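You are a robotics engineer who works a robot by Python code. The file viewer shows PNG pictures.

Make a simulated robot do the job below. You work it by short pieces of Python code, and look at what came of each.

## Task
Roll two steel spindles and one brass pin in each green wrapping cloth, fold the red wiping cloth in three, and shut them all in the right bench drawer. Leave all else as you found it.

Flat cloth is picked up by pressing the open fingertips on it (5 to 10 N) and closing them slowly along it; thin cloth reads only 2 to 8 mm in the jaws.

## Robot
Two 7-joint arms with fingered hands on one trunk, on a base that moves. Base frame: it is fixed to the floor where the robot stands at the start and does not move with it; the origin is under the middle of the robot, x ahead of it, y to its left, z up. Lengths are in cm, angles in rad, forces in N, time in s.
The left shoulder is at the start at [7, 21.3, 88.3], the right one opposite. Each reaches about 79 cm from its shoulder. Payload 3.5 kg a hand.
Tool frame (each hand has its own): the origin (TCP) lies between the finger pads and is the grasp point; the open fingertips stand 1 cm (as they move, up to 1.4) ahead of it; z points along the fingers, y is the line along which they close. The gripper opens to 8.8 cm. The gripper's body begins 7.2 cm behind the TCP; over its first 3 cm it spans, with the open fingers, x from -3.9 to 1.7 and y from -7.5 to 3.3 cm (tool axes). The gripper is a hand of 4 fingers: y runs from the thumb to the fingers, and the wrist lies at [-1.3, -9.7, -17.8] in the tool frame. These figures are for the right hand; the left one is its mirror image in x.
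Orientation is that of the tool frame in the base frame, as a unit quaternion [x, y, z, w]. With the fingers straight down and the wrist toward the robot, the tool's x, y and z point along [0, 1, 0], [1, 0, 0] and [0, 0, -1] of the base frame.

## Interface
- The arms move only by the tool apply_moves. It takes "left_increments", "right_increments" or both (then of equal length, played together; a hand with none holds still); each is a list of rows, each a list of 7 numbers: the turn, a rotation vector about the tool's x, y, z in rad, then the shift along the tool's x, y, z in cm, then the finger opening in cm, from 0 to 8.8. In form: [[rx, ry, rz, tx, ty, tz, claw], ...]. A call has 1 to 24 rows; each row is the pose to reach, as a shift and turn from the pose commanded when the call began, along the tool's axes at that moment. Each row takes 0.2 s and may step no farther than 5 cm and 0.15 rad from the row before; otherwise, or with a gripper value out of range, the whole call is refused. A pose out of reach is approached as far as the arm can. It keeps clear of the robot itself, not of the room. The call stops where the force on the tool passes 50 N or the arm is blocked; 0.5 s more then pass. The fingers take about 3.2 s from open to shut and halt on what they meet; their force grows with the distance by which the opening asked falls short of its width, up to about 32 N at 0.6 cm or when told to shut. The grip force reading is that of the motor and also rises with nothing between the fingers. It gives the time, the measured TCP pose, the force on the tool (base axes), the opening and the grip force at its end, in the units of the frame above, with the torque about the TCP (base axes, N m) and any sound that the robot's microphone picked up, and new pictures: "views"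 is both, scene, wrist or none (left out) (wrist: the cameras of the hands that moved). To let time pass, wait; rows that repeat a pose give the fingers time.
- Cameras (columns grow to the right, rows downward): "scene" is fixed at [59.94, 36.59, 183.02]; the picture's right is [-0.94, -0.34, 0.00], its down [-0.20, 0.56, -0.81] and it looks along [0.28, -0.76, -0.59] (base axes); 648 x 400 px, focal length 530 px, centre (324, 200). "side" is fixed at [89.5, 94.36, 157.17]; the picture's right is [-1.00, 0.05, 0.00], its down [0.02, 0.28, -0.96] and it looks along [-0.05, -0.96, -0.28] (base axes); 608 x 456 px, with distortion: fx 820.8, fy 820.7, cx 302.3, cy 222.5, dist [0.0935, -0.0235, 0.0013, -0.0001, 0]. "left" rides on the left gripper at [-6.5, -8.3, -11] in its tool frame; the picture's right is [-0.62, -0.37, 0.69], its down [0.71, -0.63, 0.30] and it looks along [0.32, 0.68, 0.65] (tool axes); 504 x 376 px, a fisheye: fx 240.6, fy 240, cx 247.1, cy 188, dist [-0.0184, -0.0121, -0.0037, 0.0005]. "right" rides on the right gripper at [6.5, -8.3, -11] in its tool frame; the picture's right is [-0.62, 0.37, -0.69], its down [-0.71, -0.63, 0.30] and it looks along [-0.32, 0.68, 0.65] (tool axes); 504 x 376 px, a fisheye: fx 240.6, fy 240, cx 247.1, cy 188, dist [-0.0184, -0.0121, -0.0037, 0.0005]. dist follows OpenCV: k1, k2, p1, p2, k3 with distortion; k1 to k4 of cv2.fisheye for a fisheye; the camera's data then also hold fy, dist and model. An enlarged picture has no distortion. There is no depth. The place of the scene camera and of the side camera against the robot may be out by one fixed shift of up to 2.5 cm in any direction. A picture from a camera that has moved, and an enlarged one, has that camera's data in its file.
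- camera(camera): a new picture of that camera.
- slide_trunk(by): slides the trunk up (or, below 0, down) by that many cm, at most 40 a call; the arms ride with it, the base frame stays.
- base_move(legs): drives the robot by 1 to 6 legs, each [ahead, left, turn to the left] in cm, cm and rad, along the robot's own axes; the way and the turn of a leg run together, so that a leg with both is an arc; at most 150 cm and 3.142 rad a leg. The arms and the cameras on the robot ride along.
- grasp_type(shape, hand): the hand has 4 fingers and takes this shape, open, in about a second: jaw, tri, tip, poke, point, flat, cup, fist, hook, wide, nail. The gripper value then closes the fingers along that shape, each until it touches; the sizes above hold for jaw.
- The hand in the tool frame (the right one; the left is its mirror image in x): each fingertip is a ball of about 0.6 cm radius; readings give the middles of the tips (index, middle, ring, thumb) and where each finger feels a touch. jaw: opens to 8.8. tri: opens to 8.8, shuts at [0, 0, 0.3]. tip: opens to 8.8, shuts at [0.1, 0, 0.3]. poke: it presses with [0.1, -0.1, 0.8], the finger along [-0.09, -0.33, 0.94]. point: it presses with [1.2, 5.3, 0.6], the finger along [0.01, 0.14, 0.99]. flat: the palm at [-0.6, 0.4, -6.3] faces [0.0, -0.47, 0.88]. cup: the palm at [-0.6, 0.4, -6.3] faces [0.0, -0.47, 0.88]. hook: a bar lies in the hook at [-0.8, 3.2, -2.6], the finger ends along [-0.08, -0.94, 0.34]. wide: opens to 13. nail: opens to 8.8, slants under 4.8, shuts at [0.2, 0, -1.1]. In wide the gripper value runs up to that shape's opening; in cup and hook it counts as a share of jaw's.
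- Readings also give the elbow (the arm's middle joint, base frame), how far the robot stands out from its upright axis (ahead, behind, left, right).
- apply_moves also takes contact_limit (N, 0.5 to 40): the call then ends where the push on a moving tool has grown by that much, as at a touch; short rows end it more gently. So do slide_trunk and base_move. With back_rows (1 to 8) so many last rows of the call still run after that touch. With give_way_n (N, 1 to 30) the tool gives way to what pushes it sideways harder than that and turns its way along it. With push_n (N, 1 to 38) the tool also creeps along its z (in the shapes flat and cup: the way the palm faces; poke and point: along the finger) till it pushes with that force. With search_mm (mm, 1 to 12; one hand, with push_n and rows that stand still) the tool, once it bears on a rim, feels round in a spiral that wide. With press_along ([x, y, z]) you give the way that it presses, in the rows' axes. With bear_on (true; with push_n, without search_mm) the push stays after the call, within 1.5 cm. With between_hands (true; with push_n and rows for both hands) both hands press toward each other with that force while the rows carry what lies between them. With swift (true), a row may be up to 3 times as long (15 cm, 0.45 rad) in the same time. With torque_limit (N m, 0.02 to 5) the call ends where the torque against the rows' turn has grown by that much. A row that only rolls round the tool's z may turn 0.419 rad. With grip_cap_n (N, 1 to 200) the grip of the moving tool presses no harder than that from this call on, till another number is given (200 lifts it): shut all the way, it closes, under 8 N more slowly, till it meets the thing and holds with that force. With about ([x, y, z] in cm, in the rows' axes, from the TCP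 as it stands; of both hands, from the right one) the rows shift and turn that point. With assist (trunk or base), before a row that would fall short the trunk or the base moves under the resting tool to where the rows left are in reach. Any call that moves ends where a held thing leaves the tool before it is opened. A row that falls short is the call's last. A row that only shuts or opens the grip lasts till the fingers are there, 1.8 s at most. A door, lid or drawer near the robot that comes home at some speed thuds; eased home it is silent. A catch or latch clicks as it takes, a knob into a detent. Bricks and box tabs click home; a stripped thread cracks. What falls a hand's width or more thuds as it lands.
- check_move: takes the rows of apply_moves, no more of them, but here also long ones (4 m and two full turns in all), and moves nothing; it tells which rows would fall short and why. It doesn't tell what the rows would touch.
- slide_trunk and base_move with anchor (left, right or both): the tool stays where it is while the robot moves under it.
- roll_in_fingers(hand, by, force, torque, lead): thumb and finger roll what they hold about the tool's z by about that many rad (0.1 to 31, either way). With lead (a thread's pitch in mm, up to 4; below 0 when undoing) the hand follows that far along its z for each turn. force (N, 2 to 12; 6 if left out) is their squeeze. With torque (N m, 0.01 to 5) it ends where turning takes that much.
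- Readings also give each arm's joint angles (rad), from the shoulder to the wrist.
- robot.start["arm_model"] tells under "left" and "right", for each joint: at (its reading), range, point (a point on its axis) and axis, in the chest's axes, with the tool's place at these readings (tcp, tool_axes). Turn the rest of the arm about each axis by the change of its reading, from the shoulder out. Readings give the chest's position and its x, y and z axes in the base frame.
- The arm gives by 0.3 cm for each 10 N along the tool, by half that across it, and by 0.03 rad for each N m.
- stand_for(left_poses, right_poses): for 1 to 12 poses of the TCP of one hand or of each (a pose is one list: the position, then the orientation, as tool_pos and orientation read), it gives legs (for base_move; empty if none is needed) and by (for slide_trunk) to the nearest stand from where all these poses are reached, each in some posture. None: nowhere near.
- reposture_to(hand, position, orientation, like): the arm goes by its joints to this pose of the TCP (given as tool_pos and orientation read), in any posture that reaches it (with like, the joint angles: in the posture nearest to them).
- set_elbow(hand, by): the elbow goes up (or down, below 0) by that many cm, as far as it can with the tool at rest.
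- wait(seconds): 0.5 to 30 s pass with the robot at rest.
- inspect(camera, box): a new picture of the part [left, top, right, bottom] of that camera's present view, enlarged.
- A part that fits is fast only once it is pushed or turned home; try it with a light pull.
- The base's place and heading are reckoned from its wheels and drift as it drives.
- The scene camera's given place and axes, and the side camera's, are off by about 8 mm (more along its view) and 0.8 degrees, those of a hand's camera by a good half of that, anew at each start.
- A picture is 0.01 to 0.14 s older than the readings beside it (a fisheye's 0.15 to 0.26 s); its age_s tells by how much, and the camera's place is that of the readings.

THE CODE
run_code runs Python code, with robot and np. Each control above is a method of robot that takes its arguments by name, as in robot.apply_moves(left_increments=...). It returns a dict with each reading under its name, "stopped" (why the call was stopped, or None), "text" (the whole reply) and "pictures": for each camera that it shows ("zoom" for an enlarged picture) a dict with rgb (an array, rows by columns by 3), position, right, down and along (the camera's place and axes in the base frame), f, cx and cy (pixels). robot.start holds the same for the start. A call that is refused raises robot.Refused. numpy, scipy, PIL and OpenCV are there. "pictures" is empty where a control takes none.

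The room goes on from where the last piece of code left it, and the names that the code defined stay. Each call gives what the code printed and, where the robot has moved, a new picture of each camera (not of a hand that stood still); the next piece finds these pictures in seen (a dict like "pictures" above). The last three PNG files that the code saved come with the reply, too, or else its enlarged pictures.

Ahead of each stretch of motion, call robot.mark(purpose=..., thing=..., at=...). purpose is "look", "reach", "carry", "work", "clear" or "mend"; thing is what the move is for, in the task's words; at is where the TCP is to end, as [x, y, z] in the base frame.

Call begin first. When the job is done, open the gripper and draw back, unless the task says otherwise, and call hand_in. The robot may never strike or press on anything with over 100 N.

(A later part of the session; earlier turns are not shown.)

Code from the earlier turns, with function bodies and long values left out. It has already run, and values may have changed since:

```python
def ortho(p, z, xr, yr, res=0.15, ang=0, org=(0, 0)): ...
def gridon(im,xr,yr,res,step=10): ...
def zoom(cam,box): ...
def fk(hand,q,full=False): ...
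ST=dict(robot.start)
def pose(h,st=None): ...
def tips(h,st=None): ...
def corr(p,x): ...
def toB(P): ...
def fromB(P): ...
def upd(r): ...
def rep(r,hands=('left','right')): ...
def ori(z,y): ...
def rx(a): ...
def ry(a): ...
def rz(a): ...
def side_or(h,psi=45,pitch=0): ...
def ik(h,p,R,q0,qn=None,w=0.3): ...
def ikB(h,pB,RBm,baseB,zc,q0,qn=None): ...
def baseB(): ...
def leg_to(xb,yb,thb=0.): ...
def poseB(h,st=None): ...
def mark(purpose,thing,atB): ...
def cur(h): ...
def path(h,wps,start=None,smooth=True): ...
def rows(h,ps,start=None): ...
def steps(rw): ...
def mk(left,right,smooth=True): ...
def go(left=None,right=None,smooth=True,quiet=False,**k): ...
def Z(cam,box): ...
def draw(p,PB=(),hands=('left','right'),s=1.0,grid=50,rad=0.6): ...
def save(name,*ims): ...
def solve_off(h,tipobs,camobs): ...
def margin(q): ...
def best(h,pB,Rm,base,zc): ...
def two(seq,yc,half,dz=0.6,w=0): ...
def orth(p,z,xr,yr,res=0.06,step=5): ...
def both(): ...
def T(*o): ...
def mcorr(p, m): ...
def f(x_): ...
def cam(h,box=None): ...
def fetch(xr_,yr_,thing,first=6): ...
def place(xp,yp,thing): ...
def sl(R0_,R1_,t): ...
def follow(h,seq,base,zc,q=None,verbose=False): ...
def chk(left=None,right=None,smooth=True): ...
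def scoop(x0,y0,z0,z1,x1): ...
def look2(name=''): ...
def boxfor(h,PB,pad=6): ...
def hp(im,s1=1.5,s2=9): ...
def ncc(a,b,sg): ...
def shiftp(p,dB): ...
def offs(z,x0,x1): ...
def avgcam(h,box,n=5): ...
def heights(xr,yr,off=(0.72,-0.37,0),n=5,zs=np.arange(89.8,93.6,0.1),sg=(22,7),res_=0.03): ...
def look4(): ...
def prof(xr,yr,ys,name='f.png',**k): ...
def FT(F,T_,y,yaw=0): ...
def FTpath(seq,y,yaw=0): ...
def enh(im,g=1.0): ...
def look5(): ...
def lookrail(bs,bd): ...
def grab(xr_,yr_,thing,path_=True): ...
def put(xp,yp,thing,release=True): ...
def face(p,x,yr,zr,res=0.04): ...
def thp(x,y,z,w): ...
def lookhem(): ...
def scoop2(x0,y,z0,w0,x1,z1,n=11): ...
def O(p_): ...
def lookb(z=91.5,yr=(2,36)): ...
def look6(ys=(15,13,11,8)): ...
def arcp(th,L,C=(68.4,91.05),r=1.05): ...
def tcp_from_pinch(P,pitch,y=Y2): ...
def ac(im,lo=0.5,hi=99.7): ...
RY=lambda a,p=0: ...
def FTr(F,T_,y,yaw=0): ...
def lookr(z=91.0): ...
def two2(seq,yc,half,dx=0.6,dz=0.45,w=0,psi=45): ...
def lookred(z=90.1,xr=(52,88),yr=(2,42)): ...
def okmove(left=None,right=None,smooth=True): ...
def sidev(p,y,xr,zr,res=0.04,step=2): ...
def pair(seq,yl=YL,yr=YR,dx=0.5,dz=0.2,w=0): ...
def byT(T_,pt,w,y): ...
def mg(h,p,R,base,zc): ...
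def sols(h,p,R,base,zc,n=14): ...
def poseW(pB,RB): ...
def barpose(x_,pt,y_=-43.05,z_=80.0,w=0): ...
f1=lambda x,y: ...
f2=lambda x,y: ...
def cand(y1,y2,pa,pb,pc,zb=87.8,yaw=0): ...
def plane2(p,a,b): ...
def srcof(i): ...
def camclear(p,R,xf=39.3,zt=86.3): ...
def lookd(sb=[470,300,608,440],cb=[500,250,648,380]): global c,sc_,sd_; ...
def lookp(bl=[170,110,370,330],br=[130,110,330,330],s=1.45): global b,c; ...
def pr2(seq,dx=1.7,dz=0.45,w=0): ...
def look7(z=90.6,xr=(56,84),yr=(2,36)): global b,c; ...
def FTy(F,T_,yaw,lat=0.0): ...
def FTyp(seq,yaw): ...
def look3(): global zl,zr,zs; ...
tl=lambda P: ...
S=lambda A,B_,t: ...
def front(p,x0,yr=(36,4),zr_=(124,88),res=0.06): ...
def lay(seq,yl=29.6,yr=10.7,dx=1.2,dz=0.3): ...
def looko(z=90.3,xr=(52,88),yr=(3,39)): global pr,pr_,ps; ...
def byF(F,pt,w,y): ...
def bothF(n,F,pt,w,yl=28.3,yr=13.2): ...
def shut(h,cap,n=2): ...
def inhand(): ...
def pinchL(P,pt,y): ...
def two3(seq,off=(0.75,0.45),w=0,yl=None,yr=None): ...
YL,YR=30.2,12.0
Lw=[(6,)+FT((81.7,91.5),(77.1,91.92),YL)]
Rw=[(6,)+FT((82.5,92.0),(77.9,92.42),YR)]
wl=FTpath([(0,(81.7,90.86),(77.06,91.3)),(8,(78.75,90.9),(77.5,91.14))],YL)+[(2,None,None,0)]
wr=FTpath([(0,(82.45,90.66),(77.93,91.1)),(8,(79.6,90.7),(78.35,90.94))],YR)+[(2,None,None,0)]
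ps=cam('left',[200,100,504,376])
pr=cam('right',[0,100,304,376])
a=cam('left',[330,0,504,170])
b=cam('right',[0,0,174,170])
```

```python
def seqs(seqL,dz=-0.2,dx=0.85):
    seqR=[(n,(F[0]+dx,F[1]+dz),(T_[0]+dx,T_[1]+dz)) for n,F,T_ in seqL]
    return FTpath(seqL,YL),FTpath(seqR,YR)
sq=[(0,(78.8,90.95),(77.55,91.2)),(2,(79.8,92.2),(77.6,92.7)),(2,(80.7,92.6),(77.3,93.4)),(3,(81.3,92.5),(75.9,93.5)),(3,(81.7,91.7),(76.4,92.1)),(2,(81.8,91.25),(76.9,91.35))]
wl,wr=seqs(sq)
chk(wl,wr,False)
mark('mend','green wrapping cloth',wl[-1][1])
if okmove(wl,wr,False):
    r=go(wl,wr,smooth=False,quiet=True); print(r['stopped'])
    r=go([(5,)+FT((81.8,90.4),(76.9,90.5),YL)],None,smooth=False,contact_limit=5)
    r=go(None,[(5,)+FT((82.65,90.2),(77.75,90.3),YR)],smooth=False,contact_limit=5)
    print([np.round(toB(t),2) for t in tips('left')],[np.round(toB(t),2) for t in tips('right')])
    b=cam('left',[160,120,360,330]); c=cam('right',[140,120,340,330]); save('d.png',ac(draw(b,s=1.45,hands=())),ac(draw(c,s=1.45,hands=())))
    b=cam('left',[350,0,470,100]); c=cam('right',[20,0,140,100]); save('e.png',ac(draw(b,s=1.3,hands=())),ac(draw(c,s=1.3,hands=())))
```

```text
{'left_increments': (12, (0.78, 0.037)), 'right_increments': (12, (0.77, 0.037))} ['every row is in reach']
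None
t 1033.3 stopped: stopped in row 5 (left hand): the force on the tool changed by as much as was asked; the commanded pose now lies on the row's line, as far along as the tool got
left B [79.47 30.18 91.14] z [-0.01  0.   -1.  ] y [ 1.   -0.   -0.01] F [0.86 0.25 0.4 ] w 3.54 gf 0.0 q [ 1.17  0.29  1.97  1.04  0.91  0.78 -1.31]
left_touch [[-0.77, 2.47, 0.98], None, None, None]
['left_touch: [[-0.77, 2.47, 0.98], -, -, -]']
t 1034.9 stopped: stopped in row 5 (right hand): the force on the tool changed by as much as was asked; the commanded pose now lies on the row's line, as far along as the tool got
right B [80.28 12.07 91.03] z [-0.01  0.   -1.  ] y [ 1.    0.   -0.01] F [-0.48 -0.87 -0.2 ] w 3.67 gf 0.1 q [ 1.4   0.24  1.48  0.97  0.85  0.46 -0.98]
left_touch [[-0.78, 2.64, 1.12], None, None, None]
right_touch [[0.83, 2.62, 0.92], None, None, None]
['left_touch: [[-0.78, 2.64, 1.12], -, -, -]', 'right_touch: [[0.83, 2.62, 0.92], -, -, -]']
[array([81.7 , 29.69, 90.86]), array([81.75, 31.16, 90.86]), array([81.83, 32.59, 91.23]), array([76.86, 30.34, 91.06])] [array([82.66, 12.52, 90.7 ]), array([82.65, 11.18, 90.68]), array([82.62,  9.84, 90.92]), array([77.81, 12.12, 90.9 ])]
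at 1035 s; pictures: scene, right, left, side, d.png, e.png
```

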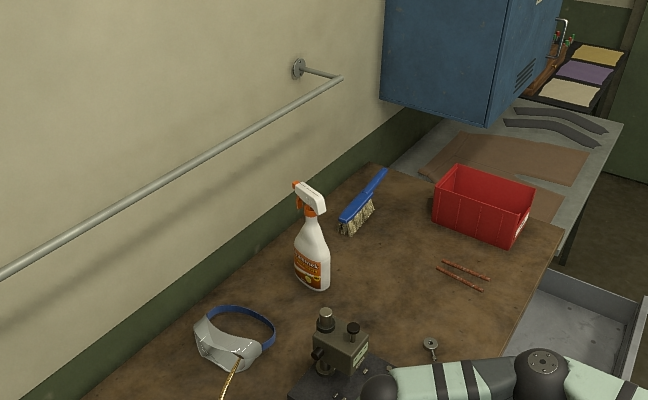

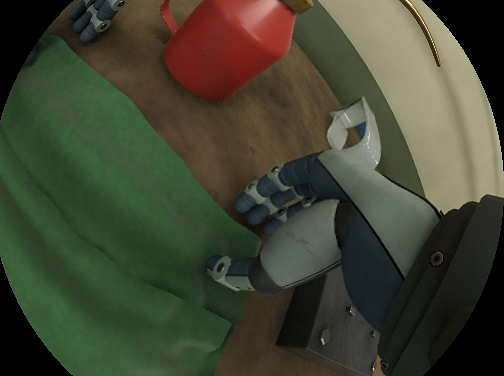

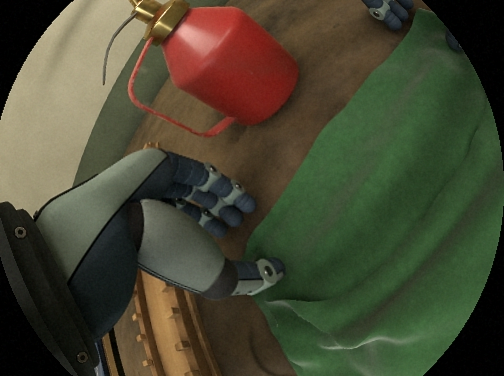

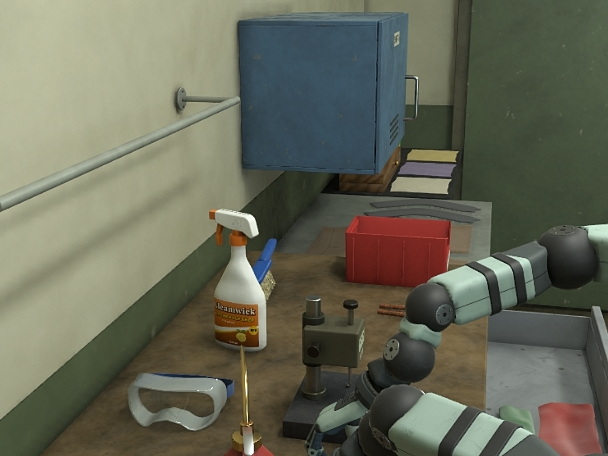

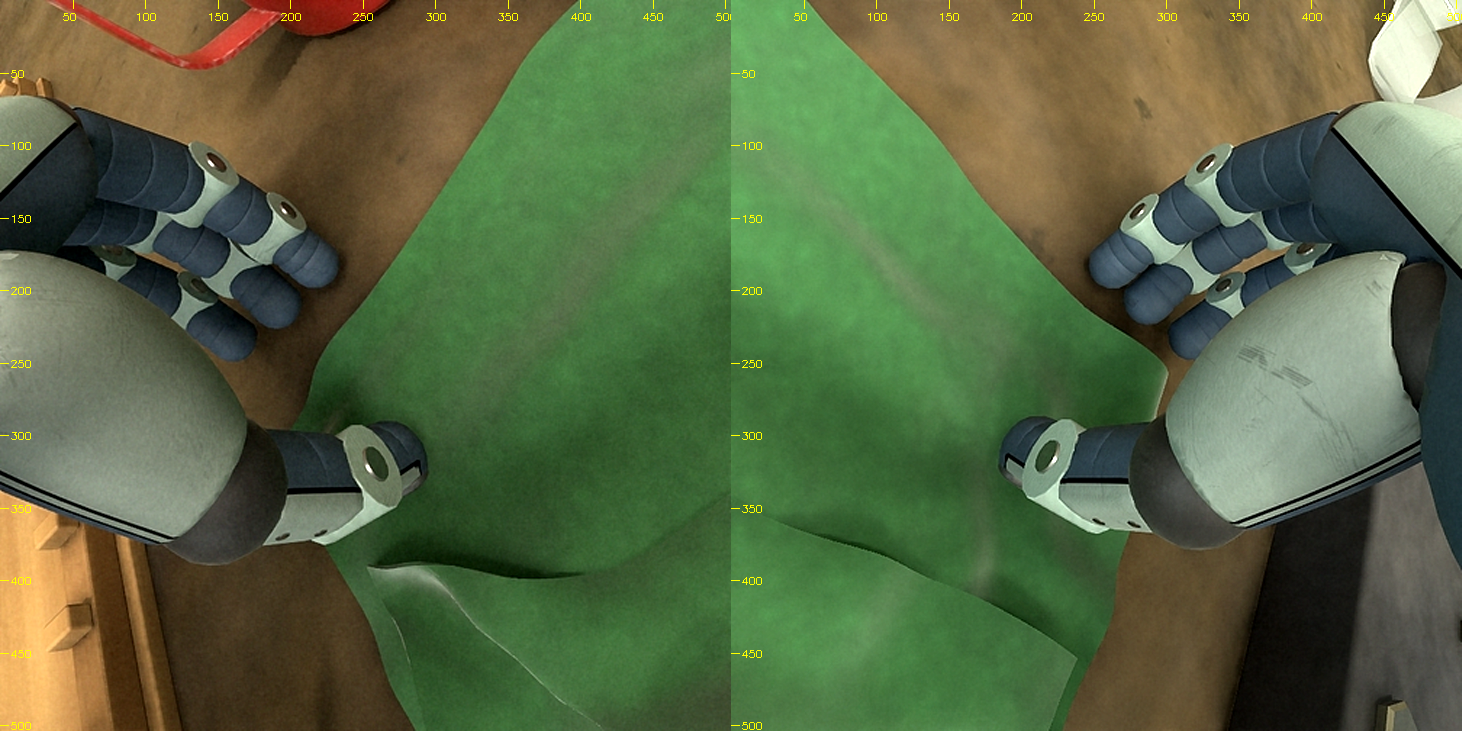

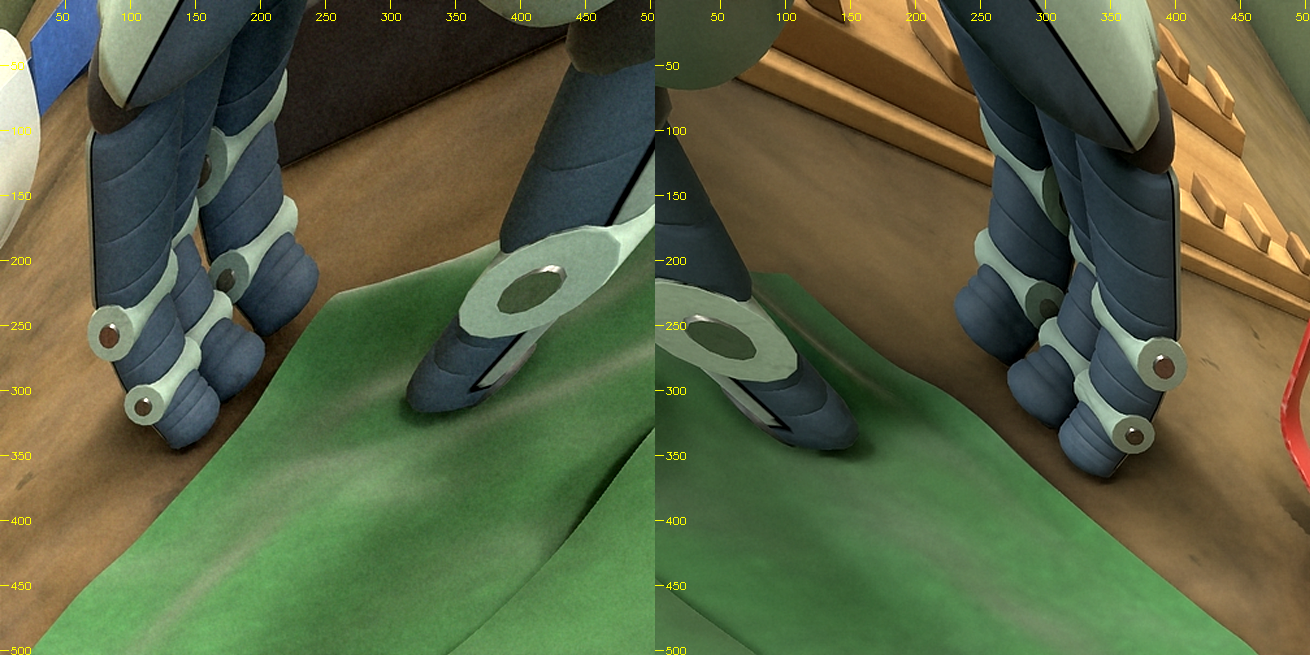

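```python
wl=FTpath([(0,(81.75,90.86),(76.88,90.96)),(1,(81.75,90.64),(76.88,90.62)),(9,(78.3,90.68),(77.05,90.68))],YL)+[(2,None,None,0)]
wr=FTpath([(0,(82.65,90.69),(77.8,90.79)),(1,(82.65,90.47),(77.8,90.45)),(9,(79.2,90.51),(77.95,90.51))],YR)+[(2,None,None,0)]
mark('work','green wrapping cloth',wl[-2][1])
if okmove(wl,wr,False):
    r=go(wl,wr,smooth=False,grip_cap_n=15)
    if min(ST['left_grip_force'],ST['right_grip_force'])<10: r=upd(robot.wait(seconds=0.6)); rep(r)
    print([np.round(toB(t),2) for t in tips('left')],[np.round(toB(t),2) for t in tips('right')])
    b=cam('left',[190,150,350,310]); c=cam('right',[150,150,310,310]); save('d.png',ac(draw(b,s=1.45,hands=())),ac(draw(c,s=1.45,hands=())))
    b=cam('left',[350,0,470,100]); c=cam('right',[20,0,140,100]); save('e.png',ac(draw(b,s=1.3,hands=())),ac(draw(c,s=1.3,hands=())))
```

```text
t 1037.8 stopped: None
left B [77.72 30.17 91.01] z [ 0. -0. -1.] y [ 1. -0.  0.] F [ 2.02 -0.14  4.4 ] w 0.48 gf 15.3 q [ 1.14  0.34  1.97  1.18  0.93  0.82 -1.24]
right B [78.52 11.93 90.89] z [-0. -0. -1.] y [ 1.   -0.01 -0.  ] F [ 0.36 -0.52  2.9 ] w 0.51 gf 14.6 q [ 1.4   0.3   1.47  1.12  0.87  0.53 -0.91]
left_touch [[-0.69, 0.72, 0.94], None, None, None]
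right_touch [[0.62, 0.59, 0.8], [-0.6, 0.49, 0.79], None, None]
['left_touch: [[-0.69, 0.72, 0.94], -, -, -]', 'right_touch: [[0.62, 0.59, 0.8], [-0.6, 0.49, 0.79], -, -]']
[array([78.43, 29.71, 90.69]), array([78.43, 31.04, 90.89]), array([78.13, 32.5 , 90.91]), array([77.73, 30.26, 91.11])] [array([79.12, 12.57, 90.67]), array([79.26, 10.91, 90.69]), array([78.89,  9.61, 90.77]), array([78.84, 11.92, 91.02])]
at 1040 s; pictures: scene, right, left, side, d.png, e.png
```

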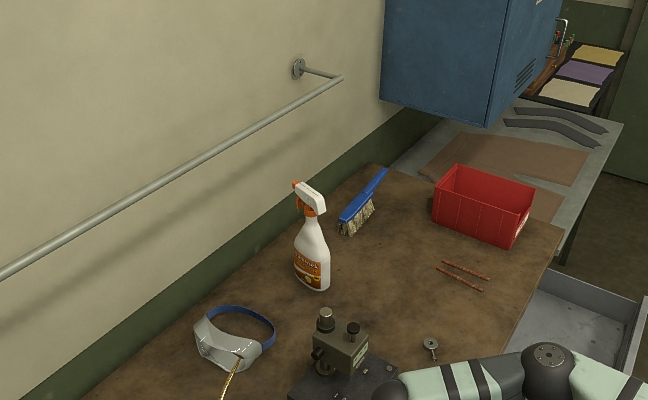

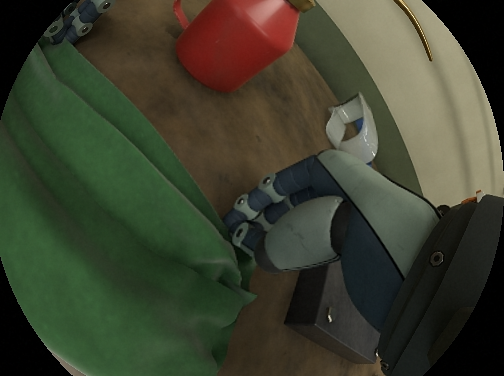

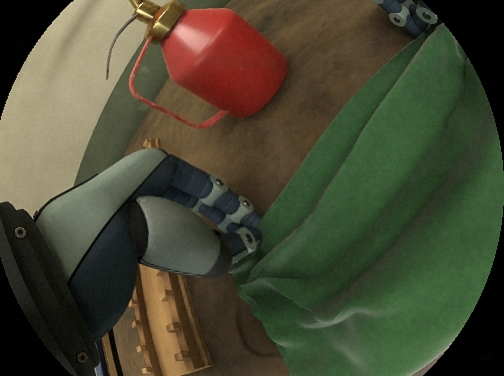

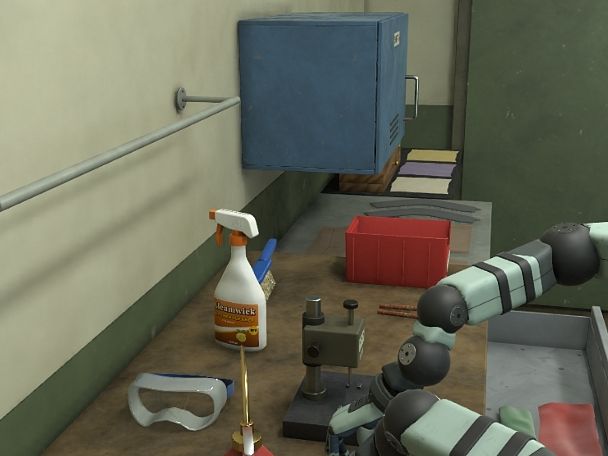

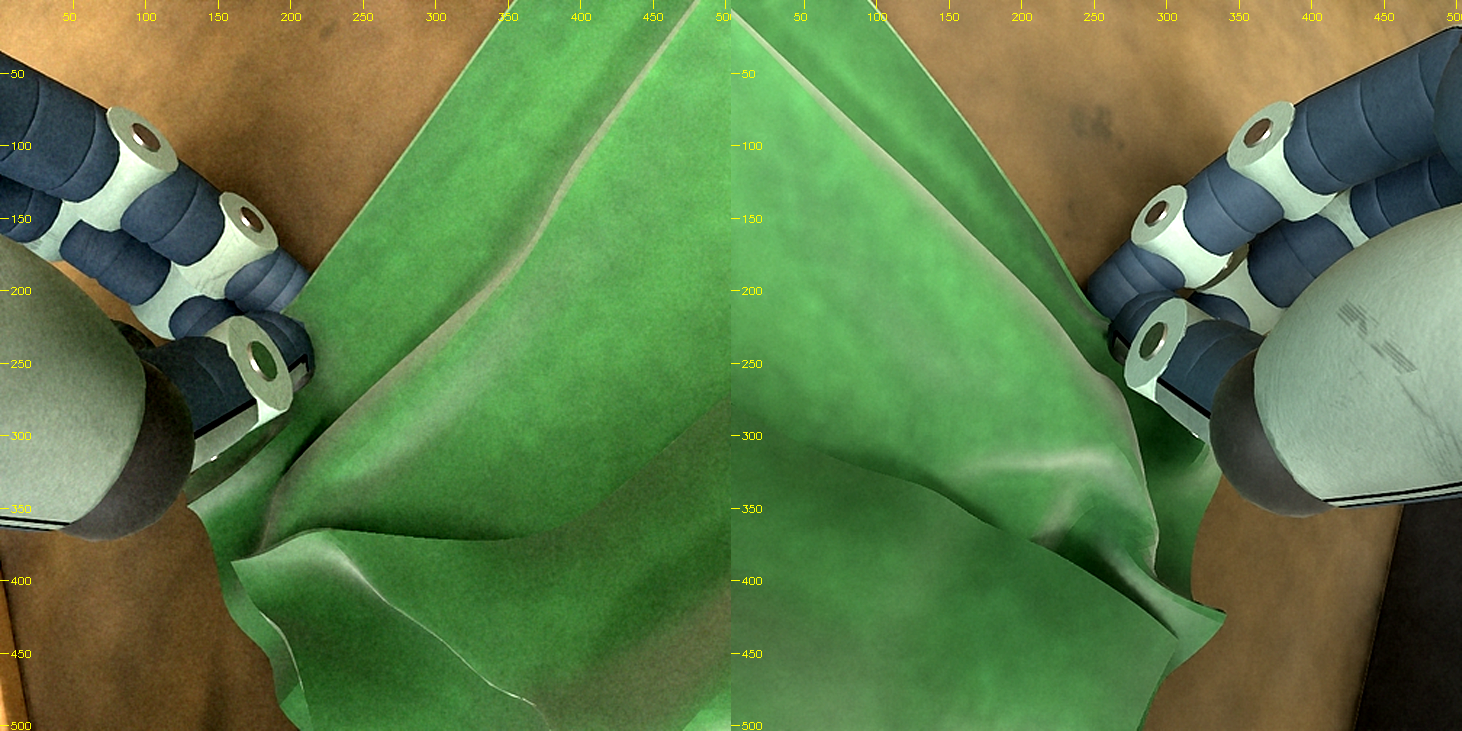

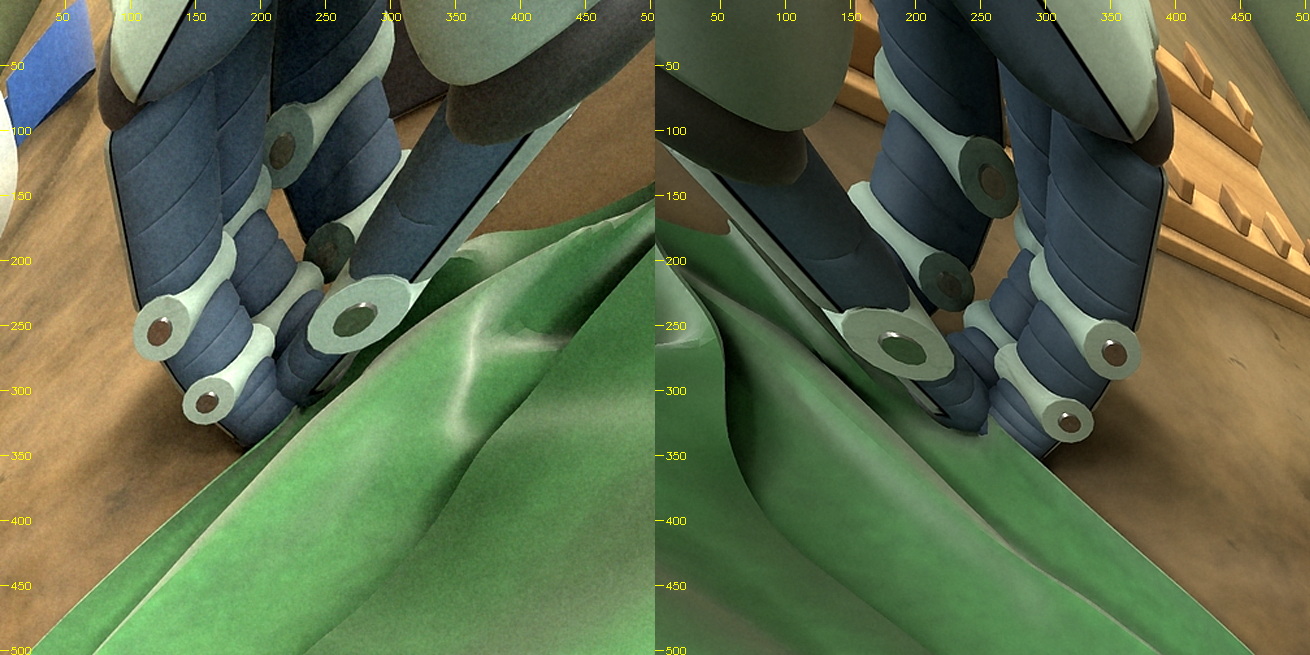

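```python
b1=cam('left',[385,5,445,65]); c1=cam('right',[205,205,275,275]); b2=cam('left',[225,200,295,270]); c2=cam('right',[30,10,95,75])
save('d.png',ac(draw(b1,s=1.5,hands=())),ac(draw(c1,s=1.5,hands=())))
save('e.png',ac(draw(b2,s=1.5,hands=())),ac(draw(c2,s=1.5,hands=())))
ps=cam('left',[200,100,504,376]); pr=cam('right',[0,100,304,376])
save('f.png',ac(orth(ps,91.0,(68,84),(16,36),0.03,1)),ac(orth(pr,91.0,(68,84),(6,26),0.03,1)))
print(ST['left_fingertips'],ST['right_fingertips'])
```

```text
[[-0.46, 0.71, 0.32], [0.87, 0.71, 0.12], [2.33, 0.41, 0.09], [0.09, 0.01, -0.1]] [[0.64, 0.6, 0.22], [-1.02, 0.74, 0.2], [-2.32, 0.38, 0.12], [-0.01, 0.32, -0.13]]
at 1043 s; pictures: d.png, e.png, f.png
```

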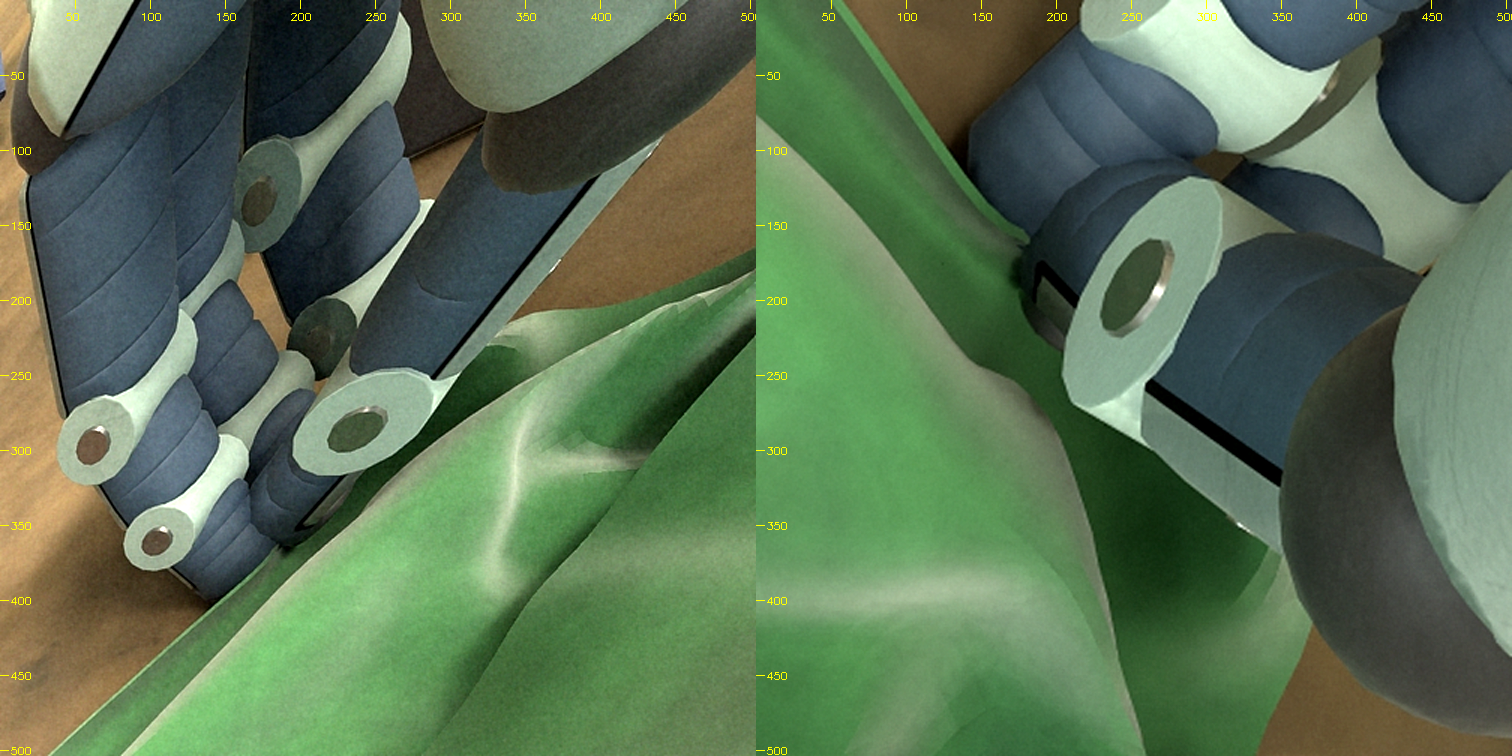

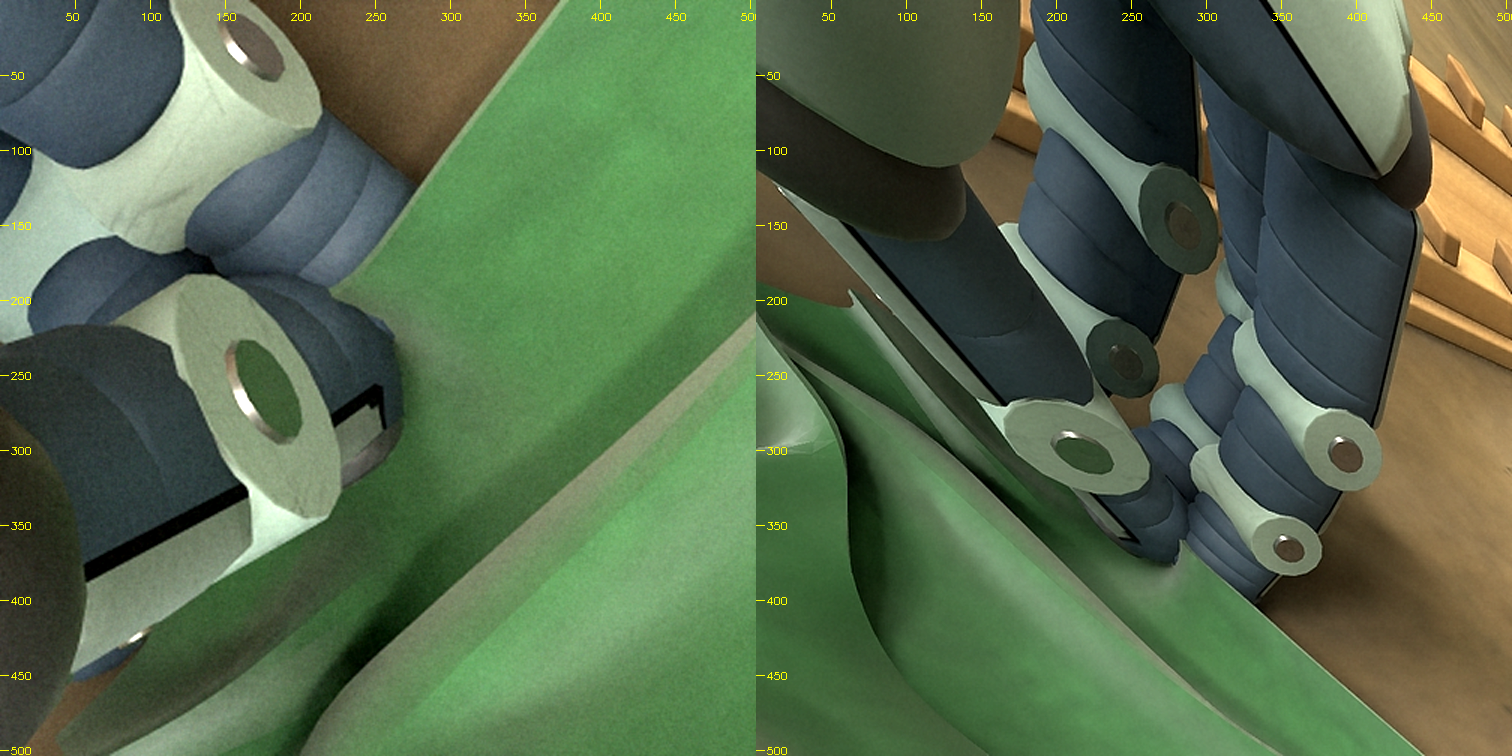

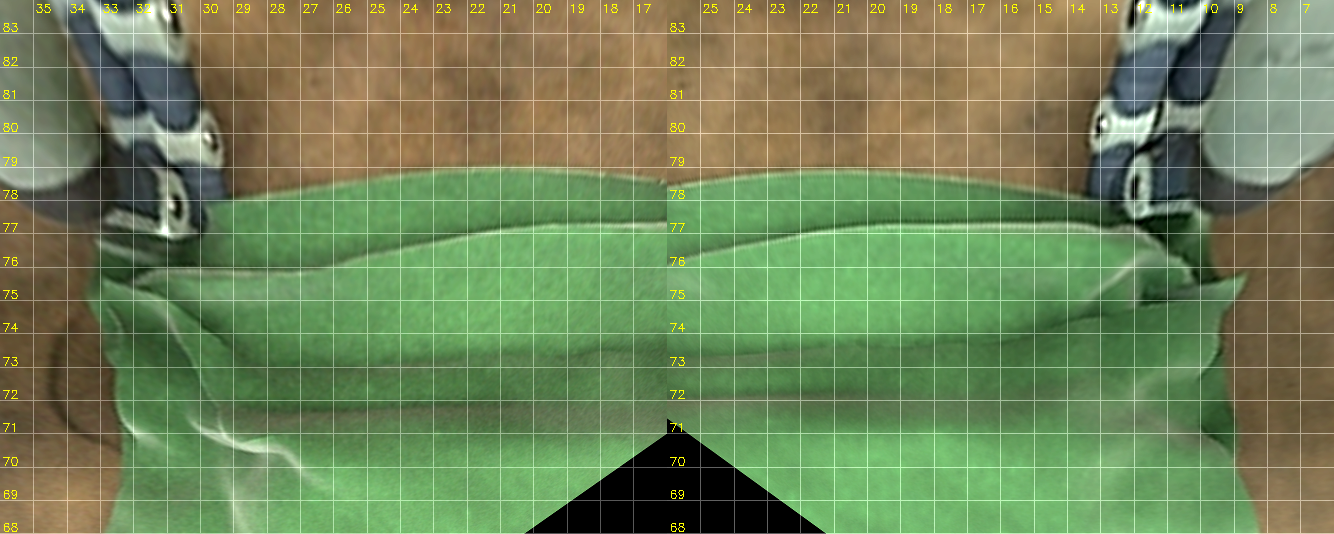

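```python
print(cur('left')); print(cur('right'))
```

```text
(array([77.72, 30.17, 91.01]), array([[ 0.,  1.,  0.],
       [ 1., -0., -0.],
       [-0.,  0., -1.]]), 0.48)
(array([78.52, 11.93, 90.89]), array([[ 0.01,  1.  , -0.  ],
       [ 1.  , -0.01, -0.  ],
       [-0.  , -0.  , -1.  ]]), 0.51)
at 1043 s; pictures: none, as the robot has not moved
```

```python
looko()
sc=cam('scene'); 
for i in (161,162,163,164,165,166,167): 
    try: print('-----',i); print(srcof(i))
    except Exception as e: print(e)
```

```text
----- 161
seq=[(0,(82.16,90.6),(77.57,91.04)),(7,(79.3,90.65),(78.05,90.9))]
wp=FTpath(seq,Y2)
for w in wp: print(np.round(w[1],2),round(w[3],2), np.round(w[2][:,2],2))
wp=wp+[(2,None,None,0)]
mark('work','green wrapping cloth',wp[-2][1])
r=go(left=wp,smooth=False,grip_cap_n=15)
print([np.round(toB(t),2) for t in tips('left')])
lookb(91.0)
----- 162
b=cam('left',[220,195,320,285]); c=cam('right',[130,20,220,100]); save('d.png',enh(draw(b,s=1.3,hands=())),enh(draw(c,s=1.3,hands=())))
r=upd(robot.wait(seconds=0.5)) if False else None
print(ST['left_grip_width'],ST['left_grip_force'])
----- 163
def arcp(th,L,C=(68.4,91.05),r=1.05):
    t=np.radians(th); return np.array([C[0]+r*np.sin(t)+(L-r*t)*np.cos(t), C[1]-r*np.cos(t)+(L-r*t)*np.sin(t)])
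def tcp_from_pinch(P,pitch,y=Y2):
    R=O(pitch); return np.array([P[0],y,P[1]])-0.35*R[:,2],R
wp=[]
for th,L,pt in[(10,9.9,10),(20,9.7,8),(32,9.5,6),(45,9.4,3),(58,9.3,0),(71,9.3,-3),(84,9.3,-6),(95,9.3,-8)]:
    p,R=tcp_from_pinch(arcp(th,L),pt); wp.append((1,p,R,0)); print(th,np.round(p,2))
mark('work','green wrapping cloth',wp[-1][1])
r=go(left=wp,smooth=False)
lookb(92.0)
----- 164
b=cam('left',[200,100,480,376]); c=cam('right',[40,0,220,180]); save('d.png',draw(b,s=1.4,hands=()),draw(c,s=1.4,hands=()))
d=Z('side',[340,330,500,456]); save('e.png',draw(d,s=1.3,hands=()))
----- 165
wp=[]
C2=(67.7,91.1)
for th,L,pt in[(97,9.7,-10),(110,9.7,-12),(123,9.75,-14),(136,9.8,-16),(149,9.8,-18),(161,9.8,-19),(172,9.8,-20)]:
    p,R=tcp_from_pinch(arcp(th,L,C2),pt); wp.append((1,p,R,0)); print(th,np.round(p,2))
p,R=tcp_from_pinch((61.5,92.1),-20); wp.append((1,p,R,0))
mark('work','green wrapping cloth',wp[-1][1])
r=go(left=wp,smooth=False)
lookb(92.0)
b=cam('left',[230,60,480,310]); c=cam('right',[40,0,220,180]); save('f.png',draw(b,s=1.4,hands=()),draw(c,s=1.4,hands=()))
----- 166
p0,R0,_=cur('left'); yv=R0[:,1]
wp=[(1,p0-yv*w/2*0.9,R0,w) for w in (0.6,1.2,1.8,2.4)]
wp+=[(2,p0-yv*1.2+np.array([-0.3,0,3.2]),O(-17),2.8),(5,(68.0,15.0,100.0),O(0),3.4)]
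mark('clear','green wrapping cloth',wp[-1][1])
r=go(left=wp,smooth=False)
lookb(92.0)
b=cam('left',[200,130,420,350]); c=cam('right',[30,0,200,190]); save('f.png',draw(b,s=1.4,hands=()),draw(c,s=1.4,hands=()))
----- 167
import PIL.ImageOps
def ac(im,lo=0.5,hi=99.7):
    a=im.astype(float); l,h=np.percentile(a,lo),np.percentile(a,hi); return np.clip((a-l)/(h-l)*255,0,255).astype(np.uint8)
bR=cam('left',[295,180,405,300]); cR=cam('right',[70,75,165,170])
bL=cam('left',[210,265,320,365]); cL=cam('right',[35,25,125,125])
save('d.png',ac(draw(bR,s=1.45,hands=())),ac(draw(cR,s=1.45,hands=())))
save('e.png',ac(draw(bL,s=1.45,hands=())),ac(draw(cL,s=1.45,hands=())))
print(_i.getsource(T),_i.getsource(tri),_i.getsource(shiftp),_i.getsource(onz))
at 1043 s; pictures: d.png, e.png
```

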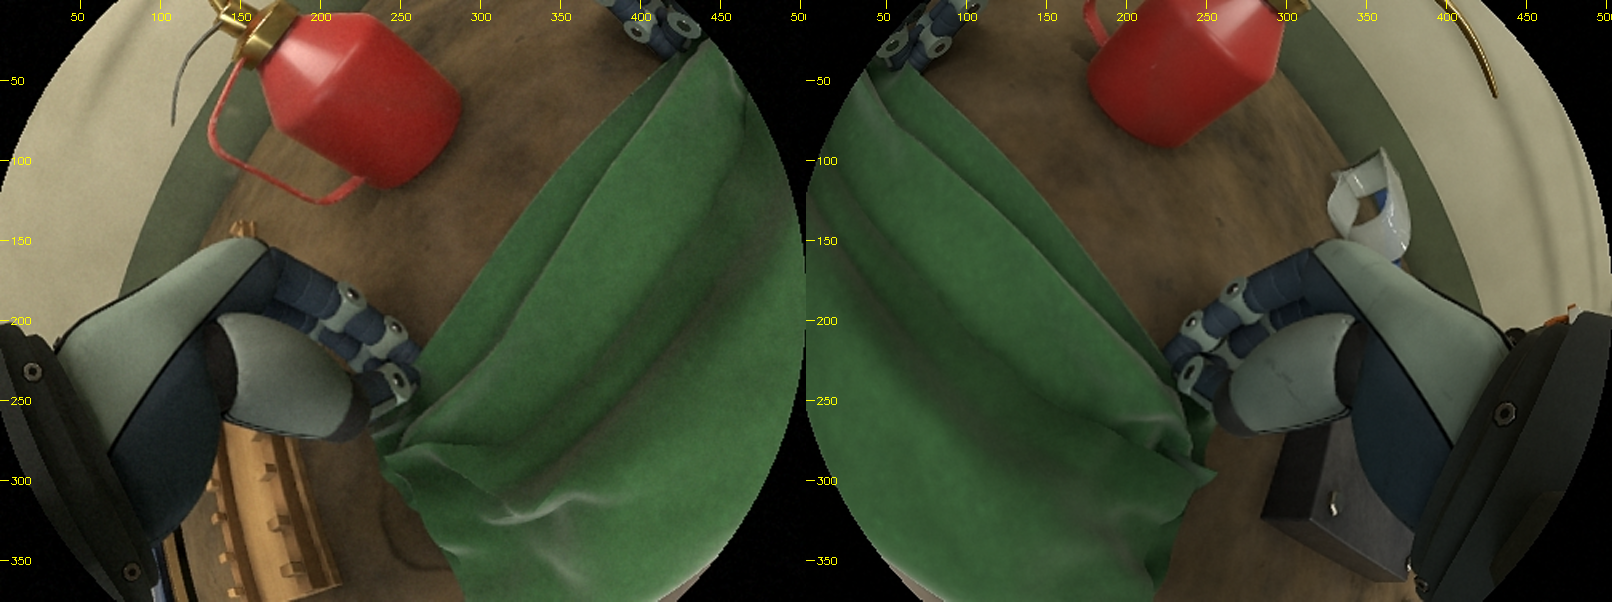

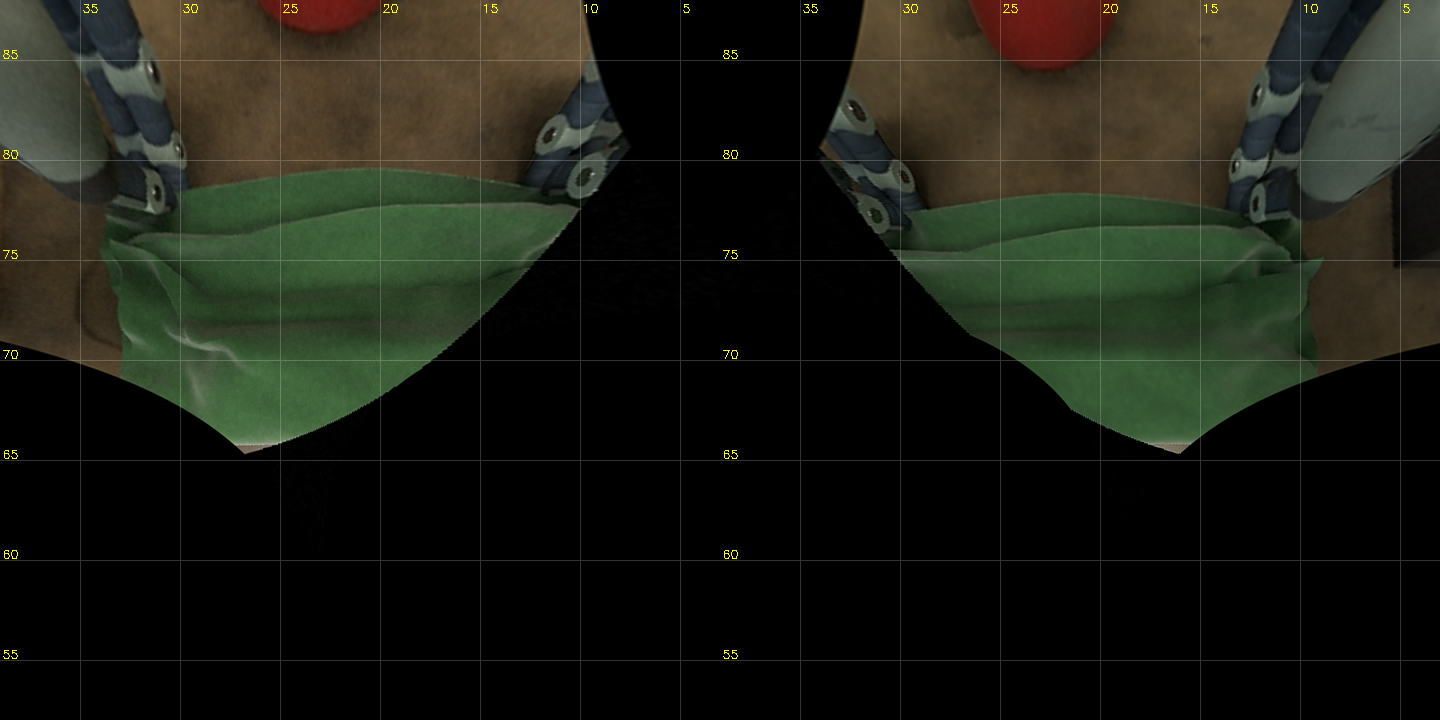

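```python
import itertools
b1=cam('left',[385,5,475,95]); c1=cam('right',[165,205,275,315]); b2=cam('left',[220,210,330,320]); c2=cam('right',[15,20,105,110])
save('d.png',ac(draw(b1,s=1.5,hands=())),ac(draw(c1,s=1.5,hands=())))
save('e.png',ac(draw(b2,s=1.5,hands=())),ac(draw(c2,s=1.5,hands=())))
zs=Z('side',[340,330,500,456]); save('f.png',ac(draw(zs,s=1.6,hands=())))
print([np.round(toB(t),2) for t in tips('left')],[np.round(toB(t),2) for t in tips('right')])
print(ST['left_fingertips'],ST['right_fingertips'])
print(toB(ST['left_wrist_force']),toB(ST['right_wrist_force']))
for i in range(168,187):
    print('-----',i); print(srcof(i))
```

```text
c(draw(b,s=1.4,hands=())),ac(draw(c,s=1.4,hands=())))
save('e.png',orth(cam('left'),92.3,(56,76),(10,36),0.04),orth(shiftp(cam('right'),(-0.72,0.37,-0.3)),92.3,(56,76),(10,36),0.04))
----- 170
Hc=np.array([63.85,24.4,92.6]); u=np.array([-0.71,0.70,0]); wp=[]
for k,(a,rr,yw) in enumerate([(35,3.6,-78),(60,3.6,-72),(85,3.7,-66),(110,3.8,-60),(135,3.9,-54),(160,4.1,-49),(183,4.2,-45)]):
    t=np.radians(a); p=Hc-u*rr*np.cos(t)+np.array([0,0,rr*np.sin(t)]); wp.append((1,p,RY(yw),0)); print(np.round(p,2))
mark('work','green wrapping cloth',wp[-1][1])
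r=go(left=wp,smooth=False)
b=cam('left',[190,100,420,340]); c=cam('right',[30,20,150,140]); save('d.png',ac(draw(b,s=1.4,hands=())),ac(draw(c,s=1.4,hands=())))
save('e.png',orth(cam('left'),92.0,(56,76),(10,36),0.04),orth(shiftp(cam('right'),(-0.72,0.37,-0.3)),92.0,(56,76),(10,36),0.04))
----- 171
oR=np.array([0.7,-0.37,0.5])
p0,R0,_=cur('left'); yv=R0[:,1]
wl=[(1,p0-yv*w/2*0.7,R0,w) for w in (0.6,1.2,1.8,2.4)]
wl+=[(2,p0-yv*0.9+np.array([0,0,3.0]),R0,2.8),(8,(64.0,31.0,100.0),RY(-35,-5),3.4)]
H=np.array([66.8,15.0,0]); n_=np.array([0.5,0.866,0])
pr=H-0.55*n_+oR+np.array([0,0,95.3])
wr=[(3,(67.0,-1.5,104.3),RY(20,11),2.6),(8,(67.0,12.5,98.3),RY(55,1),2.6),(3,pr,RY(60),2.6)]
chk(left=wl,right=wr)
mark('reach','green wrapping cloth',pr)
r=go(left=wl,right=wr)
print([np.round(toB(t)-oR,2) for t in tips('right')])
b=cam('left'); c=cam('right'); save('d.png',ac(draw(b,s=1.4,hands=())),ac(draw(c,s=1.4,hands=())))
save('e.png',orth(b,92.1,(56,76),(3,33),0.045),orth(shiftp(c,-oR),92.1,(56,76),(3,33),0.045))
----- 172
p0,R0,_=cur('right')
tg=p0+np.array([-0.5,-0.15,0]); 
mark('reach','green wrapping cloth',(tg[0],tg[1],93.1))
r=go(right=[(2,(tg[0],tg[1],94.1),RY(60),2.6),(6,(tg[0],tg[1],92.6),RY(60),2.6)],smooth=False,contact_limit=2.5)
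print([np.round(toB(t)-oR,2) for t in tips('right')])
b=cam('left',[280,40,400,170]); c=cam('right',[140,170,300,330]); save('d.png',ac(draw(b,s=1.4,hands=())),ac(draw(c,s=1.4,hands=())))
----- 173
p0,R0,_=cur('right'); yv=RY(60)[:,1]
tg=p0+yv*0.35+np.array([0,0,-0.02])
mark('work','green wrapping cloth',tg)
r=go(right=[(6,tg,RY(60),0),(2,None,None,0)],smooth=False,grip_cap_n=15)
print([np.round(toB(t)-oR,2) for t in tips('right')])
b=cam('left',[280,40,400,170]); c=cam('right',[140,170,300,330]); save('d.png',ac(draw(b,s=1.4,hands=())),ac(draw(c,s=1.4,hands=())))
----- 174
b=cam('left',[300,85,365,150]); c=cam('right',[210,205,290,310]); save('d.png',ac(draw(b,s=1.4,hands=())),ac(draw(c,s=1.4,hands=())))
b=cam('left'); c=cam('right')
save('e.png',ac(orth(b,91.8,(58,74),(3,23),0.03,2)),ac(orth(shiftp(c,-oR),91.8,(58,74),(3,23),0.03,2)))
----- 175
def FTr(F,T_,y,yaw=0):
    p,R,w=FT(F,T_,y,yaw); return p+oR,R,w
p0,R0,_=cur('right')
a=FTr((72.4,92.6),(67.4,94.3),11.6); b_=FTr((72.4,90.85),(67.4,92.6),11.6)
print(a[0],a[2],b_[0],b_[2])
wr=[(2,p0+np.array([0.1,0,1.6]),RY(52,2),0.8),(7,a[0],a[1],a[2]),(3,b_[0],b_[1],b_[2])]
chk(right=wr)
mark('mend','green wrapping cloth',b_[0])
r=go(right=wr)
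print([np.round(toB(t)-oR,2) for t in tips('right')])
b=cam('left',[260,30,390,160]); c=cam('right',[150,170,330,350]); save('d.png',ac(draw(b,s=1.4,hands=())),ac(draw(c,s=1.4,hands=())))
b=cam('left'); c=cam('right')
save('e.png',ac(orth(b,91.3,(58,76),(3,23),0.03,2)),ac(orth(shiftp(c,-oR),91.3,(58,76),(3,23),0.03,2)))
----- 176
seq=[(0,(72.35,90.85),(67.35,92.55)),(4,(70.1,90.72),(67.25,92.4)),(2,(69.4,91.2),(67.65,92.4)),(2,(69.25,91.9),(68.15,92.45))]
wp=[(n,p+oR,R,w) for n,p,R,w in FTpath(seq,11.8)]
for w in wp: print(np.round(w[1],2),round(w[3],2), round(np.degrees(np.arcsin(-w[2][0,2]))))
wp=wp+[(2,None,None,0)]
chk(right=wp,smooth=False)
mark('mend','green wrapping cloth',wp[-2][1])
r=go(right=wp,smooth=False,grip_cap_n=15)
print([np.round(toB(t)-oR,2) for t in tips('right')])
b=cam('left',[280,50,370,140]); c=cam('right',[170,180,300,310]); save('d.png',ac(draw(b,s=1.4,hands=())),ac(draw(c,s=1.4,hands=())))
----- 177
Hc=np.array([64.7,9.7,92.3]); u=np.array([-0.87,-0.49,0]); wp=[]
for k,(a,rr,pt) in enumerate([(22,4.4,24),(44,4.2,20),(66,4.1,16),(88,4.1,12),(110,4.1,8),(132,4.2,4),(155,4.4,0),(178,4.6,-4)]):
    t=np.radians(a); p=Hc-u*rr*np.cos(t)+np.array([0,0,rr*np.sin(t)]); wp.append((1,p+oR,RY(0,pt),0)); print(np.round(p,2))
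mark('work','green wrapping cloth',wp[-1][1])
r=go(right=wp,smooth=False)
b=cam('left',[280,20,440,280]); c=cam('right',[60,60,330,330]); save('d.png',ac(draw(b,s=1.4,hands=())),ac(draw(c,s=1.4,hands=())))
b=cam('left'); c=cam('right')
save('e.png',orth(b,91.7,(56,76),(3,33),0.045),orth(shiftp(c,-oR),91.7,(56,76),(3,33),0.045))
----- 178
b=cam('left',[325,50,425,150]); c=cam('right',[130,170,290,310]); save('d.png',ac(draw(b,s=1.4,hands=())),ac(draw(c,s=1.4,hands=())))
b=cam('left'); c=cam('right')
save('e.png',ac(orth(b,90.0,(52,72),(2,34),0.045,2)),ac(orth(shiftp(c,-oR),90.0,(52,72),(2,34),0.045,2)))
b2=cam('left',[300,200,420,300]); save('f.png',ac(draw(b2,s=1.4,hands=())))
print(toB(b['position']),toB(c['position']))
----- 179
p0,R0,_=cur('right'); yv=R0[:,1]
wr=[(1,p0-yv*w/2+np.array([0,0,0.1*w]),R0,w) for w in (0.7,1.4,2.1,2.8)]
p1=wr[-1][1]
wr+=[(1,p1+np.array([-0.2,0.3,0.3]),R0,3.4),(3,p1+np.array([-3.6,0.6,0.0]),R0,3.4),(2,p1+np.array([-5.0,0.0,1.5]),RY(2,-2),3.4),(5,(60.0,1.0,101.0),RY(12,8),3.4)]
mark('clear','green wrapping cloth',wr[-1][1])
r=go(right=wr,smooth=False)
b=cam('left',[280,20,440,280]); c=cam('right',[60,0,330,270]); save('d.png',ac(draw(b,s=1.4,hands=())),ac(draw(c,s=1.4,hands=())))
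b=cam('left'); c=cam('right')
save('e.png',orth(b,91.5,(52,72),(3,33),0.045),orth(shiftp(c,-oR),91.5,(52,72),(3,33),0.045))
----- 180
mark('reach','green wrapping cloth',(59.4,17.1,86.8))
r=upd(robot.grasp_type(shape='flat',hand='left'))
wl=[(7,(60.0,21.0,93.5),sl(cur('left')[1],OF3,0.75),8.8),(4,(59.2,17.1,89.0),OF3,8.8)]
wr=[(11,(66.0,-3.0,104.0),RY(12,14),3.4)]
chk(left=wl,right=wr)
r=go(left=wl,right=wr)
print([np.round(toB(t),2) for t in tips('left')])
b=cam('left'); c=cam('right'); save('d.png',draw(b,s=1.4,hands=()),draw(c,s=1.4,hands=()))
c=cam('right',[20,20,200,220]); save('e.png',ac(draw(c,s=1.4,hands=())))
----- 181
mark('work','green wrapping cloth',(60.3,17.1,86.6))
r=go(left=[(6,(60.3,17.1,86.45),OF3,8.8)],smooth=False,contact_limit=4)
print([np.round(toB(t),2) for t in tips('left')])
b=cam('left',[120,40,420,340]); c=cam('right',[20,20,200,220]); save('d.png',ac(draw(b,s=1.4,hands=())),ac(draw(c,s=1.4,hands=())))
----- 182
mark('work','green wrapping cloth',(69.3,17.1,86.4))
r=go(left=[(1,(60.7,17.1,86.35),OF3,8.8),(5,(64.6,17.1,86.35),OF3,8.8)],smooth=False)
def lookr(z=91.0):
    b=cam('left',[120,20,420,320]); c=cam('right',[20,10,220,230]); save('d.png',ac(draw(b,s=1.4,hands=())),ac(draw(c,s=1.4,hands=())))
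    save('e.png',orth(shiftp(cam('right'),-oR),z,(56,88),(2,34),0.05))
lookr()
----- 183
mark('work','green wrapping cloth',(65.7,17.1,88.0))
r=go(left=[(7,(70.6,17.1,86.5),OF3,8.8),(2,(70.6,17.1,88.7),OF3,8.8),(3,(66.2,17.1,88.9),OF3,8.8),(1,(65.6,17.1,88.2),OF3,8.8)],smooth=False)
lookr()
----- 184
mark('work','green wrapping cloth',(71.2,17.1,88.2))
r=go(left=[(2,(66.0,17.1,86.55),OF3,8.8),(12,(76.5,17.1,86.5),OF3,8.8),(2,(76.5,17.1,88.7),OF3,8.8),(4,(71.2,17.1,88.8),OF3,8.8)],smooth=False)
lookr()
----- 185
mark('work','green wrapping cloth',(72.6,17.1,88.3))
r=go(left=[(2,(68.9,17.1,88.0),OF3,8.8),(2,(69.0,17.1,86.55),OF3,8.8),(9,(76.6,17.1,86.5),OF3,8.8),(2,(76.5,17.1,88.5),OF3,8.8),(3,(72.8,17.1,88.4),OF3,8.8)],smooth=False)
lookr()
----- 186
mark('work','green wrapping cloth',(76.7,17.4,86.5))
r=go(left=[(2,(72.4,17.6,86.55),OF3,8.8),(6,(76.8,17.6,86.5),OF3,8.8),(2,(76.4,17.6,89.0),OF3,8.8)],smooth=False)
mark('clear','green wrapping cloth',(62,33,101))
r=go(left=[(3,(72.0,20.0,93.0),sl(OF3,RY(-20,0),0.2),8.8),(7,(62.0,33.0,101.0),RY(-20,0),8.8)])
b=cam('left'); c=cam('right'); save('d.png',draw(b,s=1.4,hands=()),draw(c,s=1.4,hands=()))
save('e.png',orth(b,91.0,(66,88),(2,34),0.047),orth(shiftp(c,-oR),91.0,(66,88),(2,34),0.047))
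at 1043 s; pictures: d.png, e.png, f.png
```

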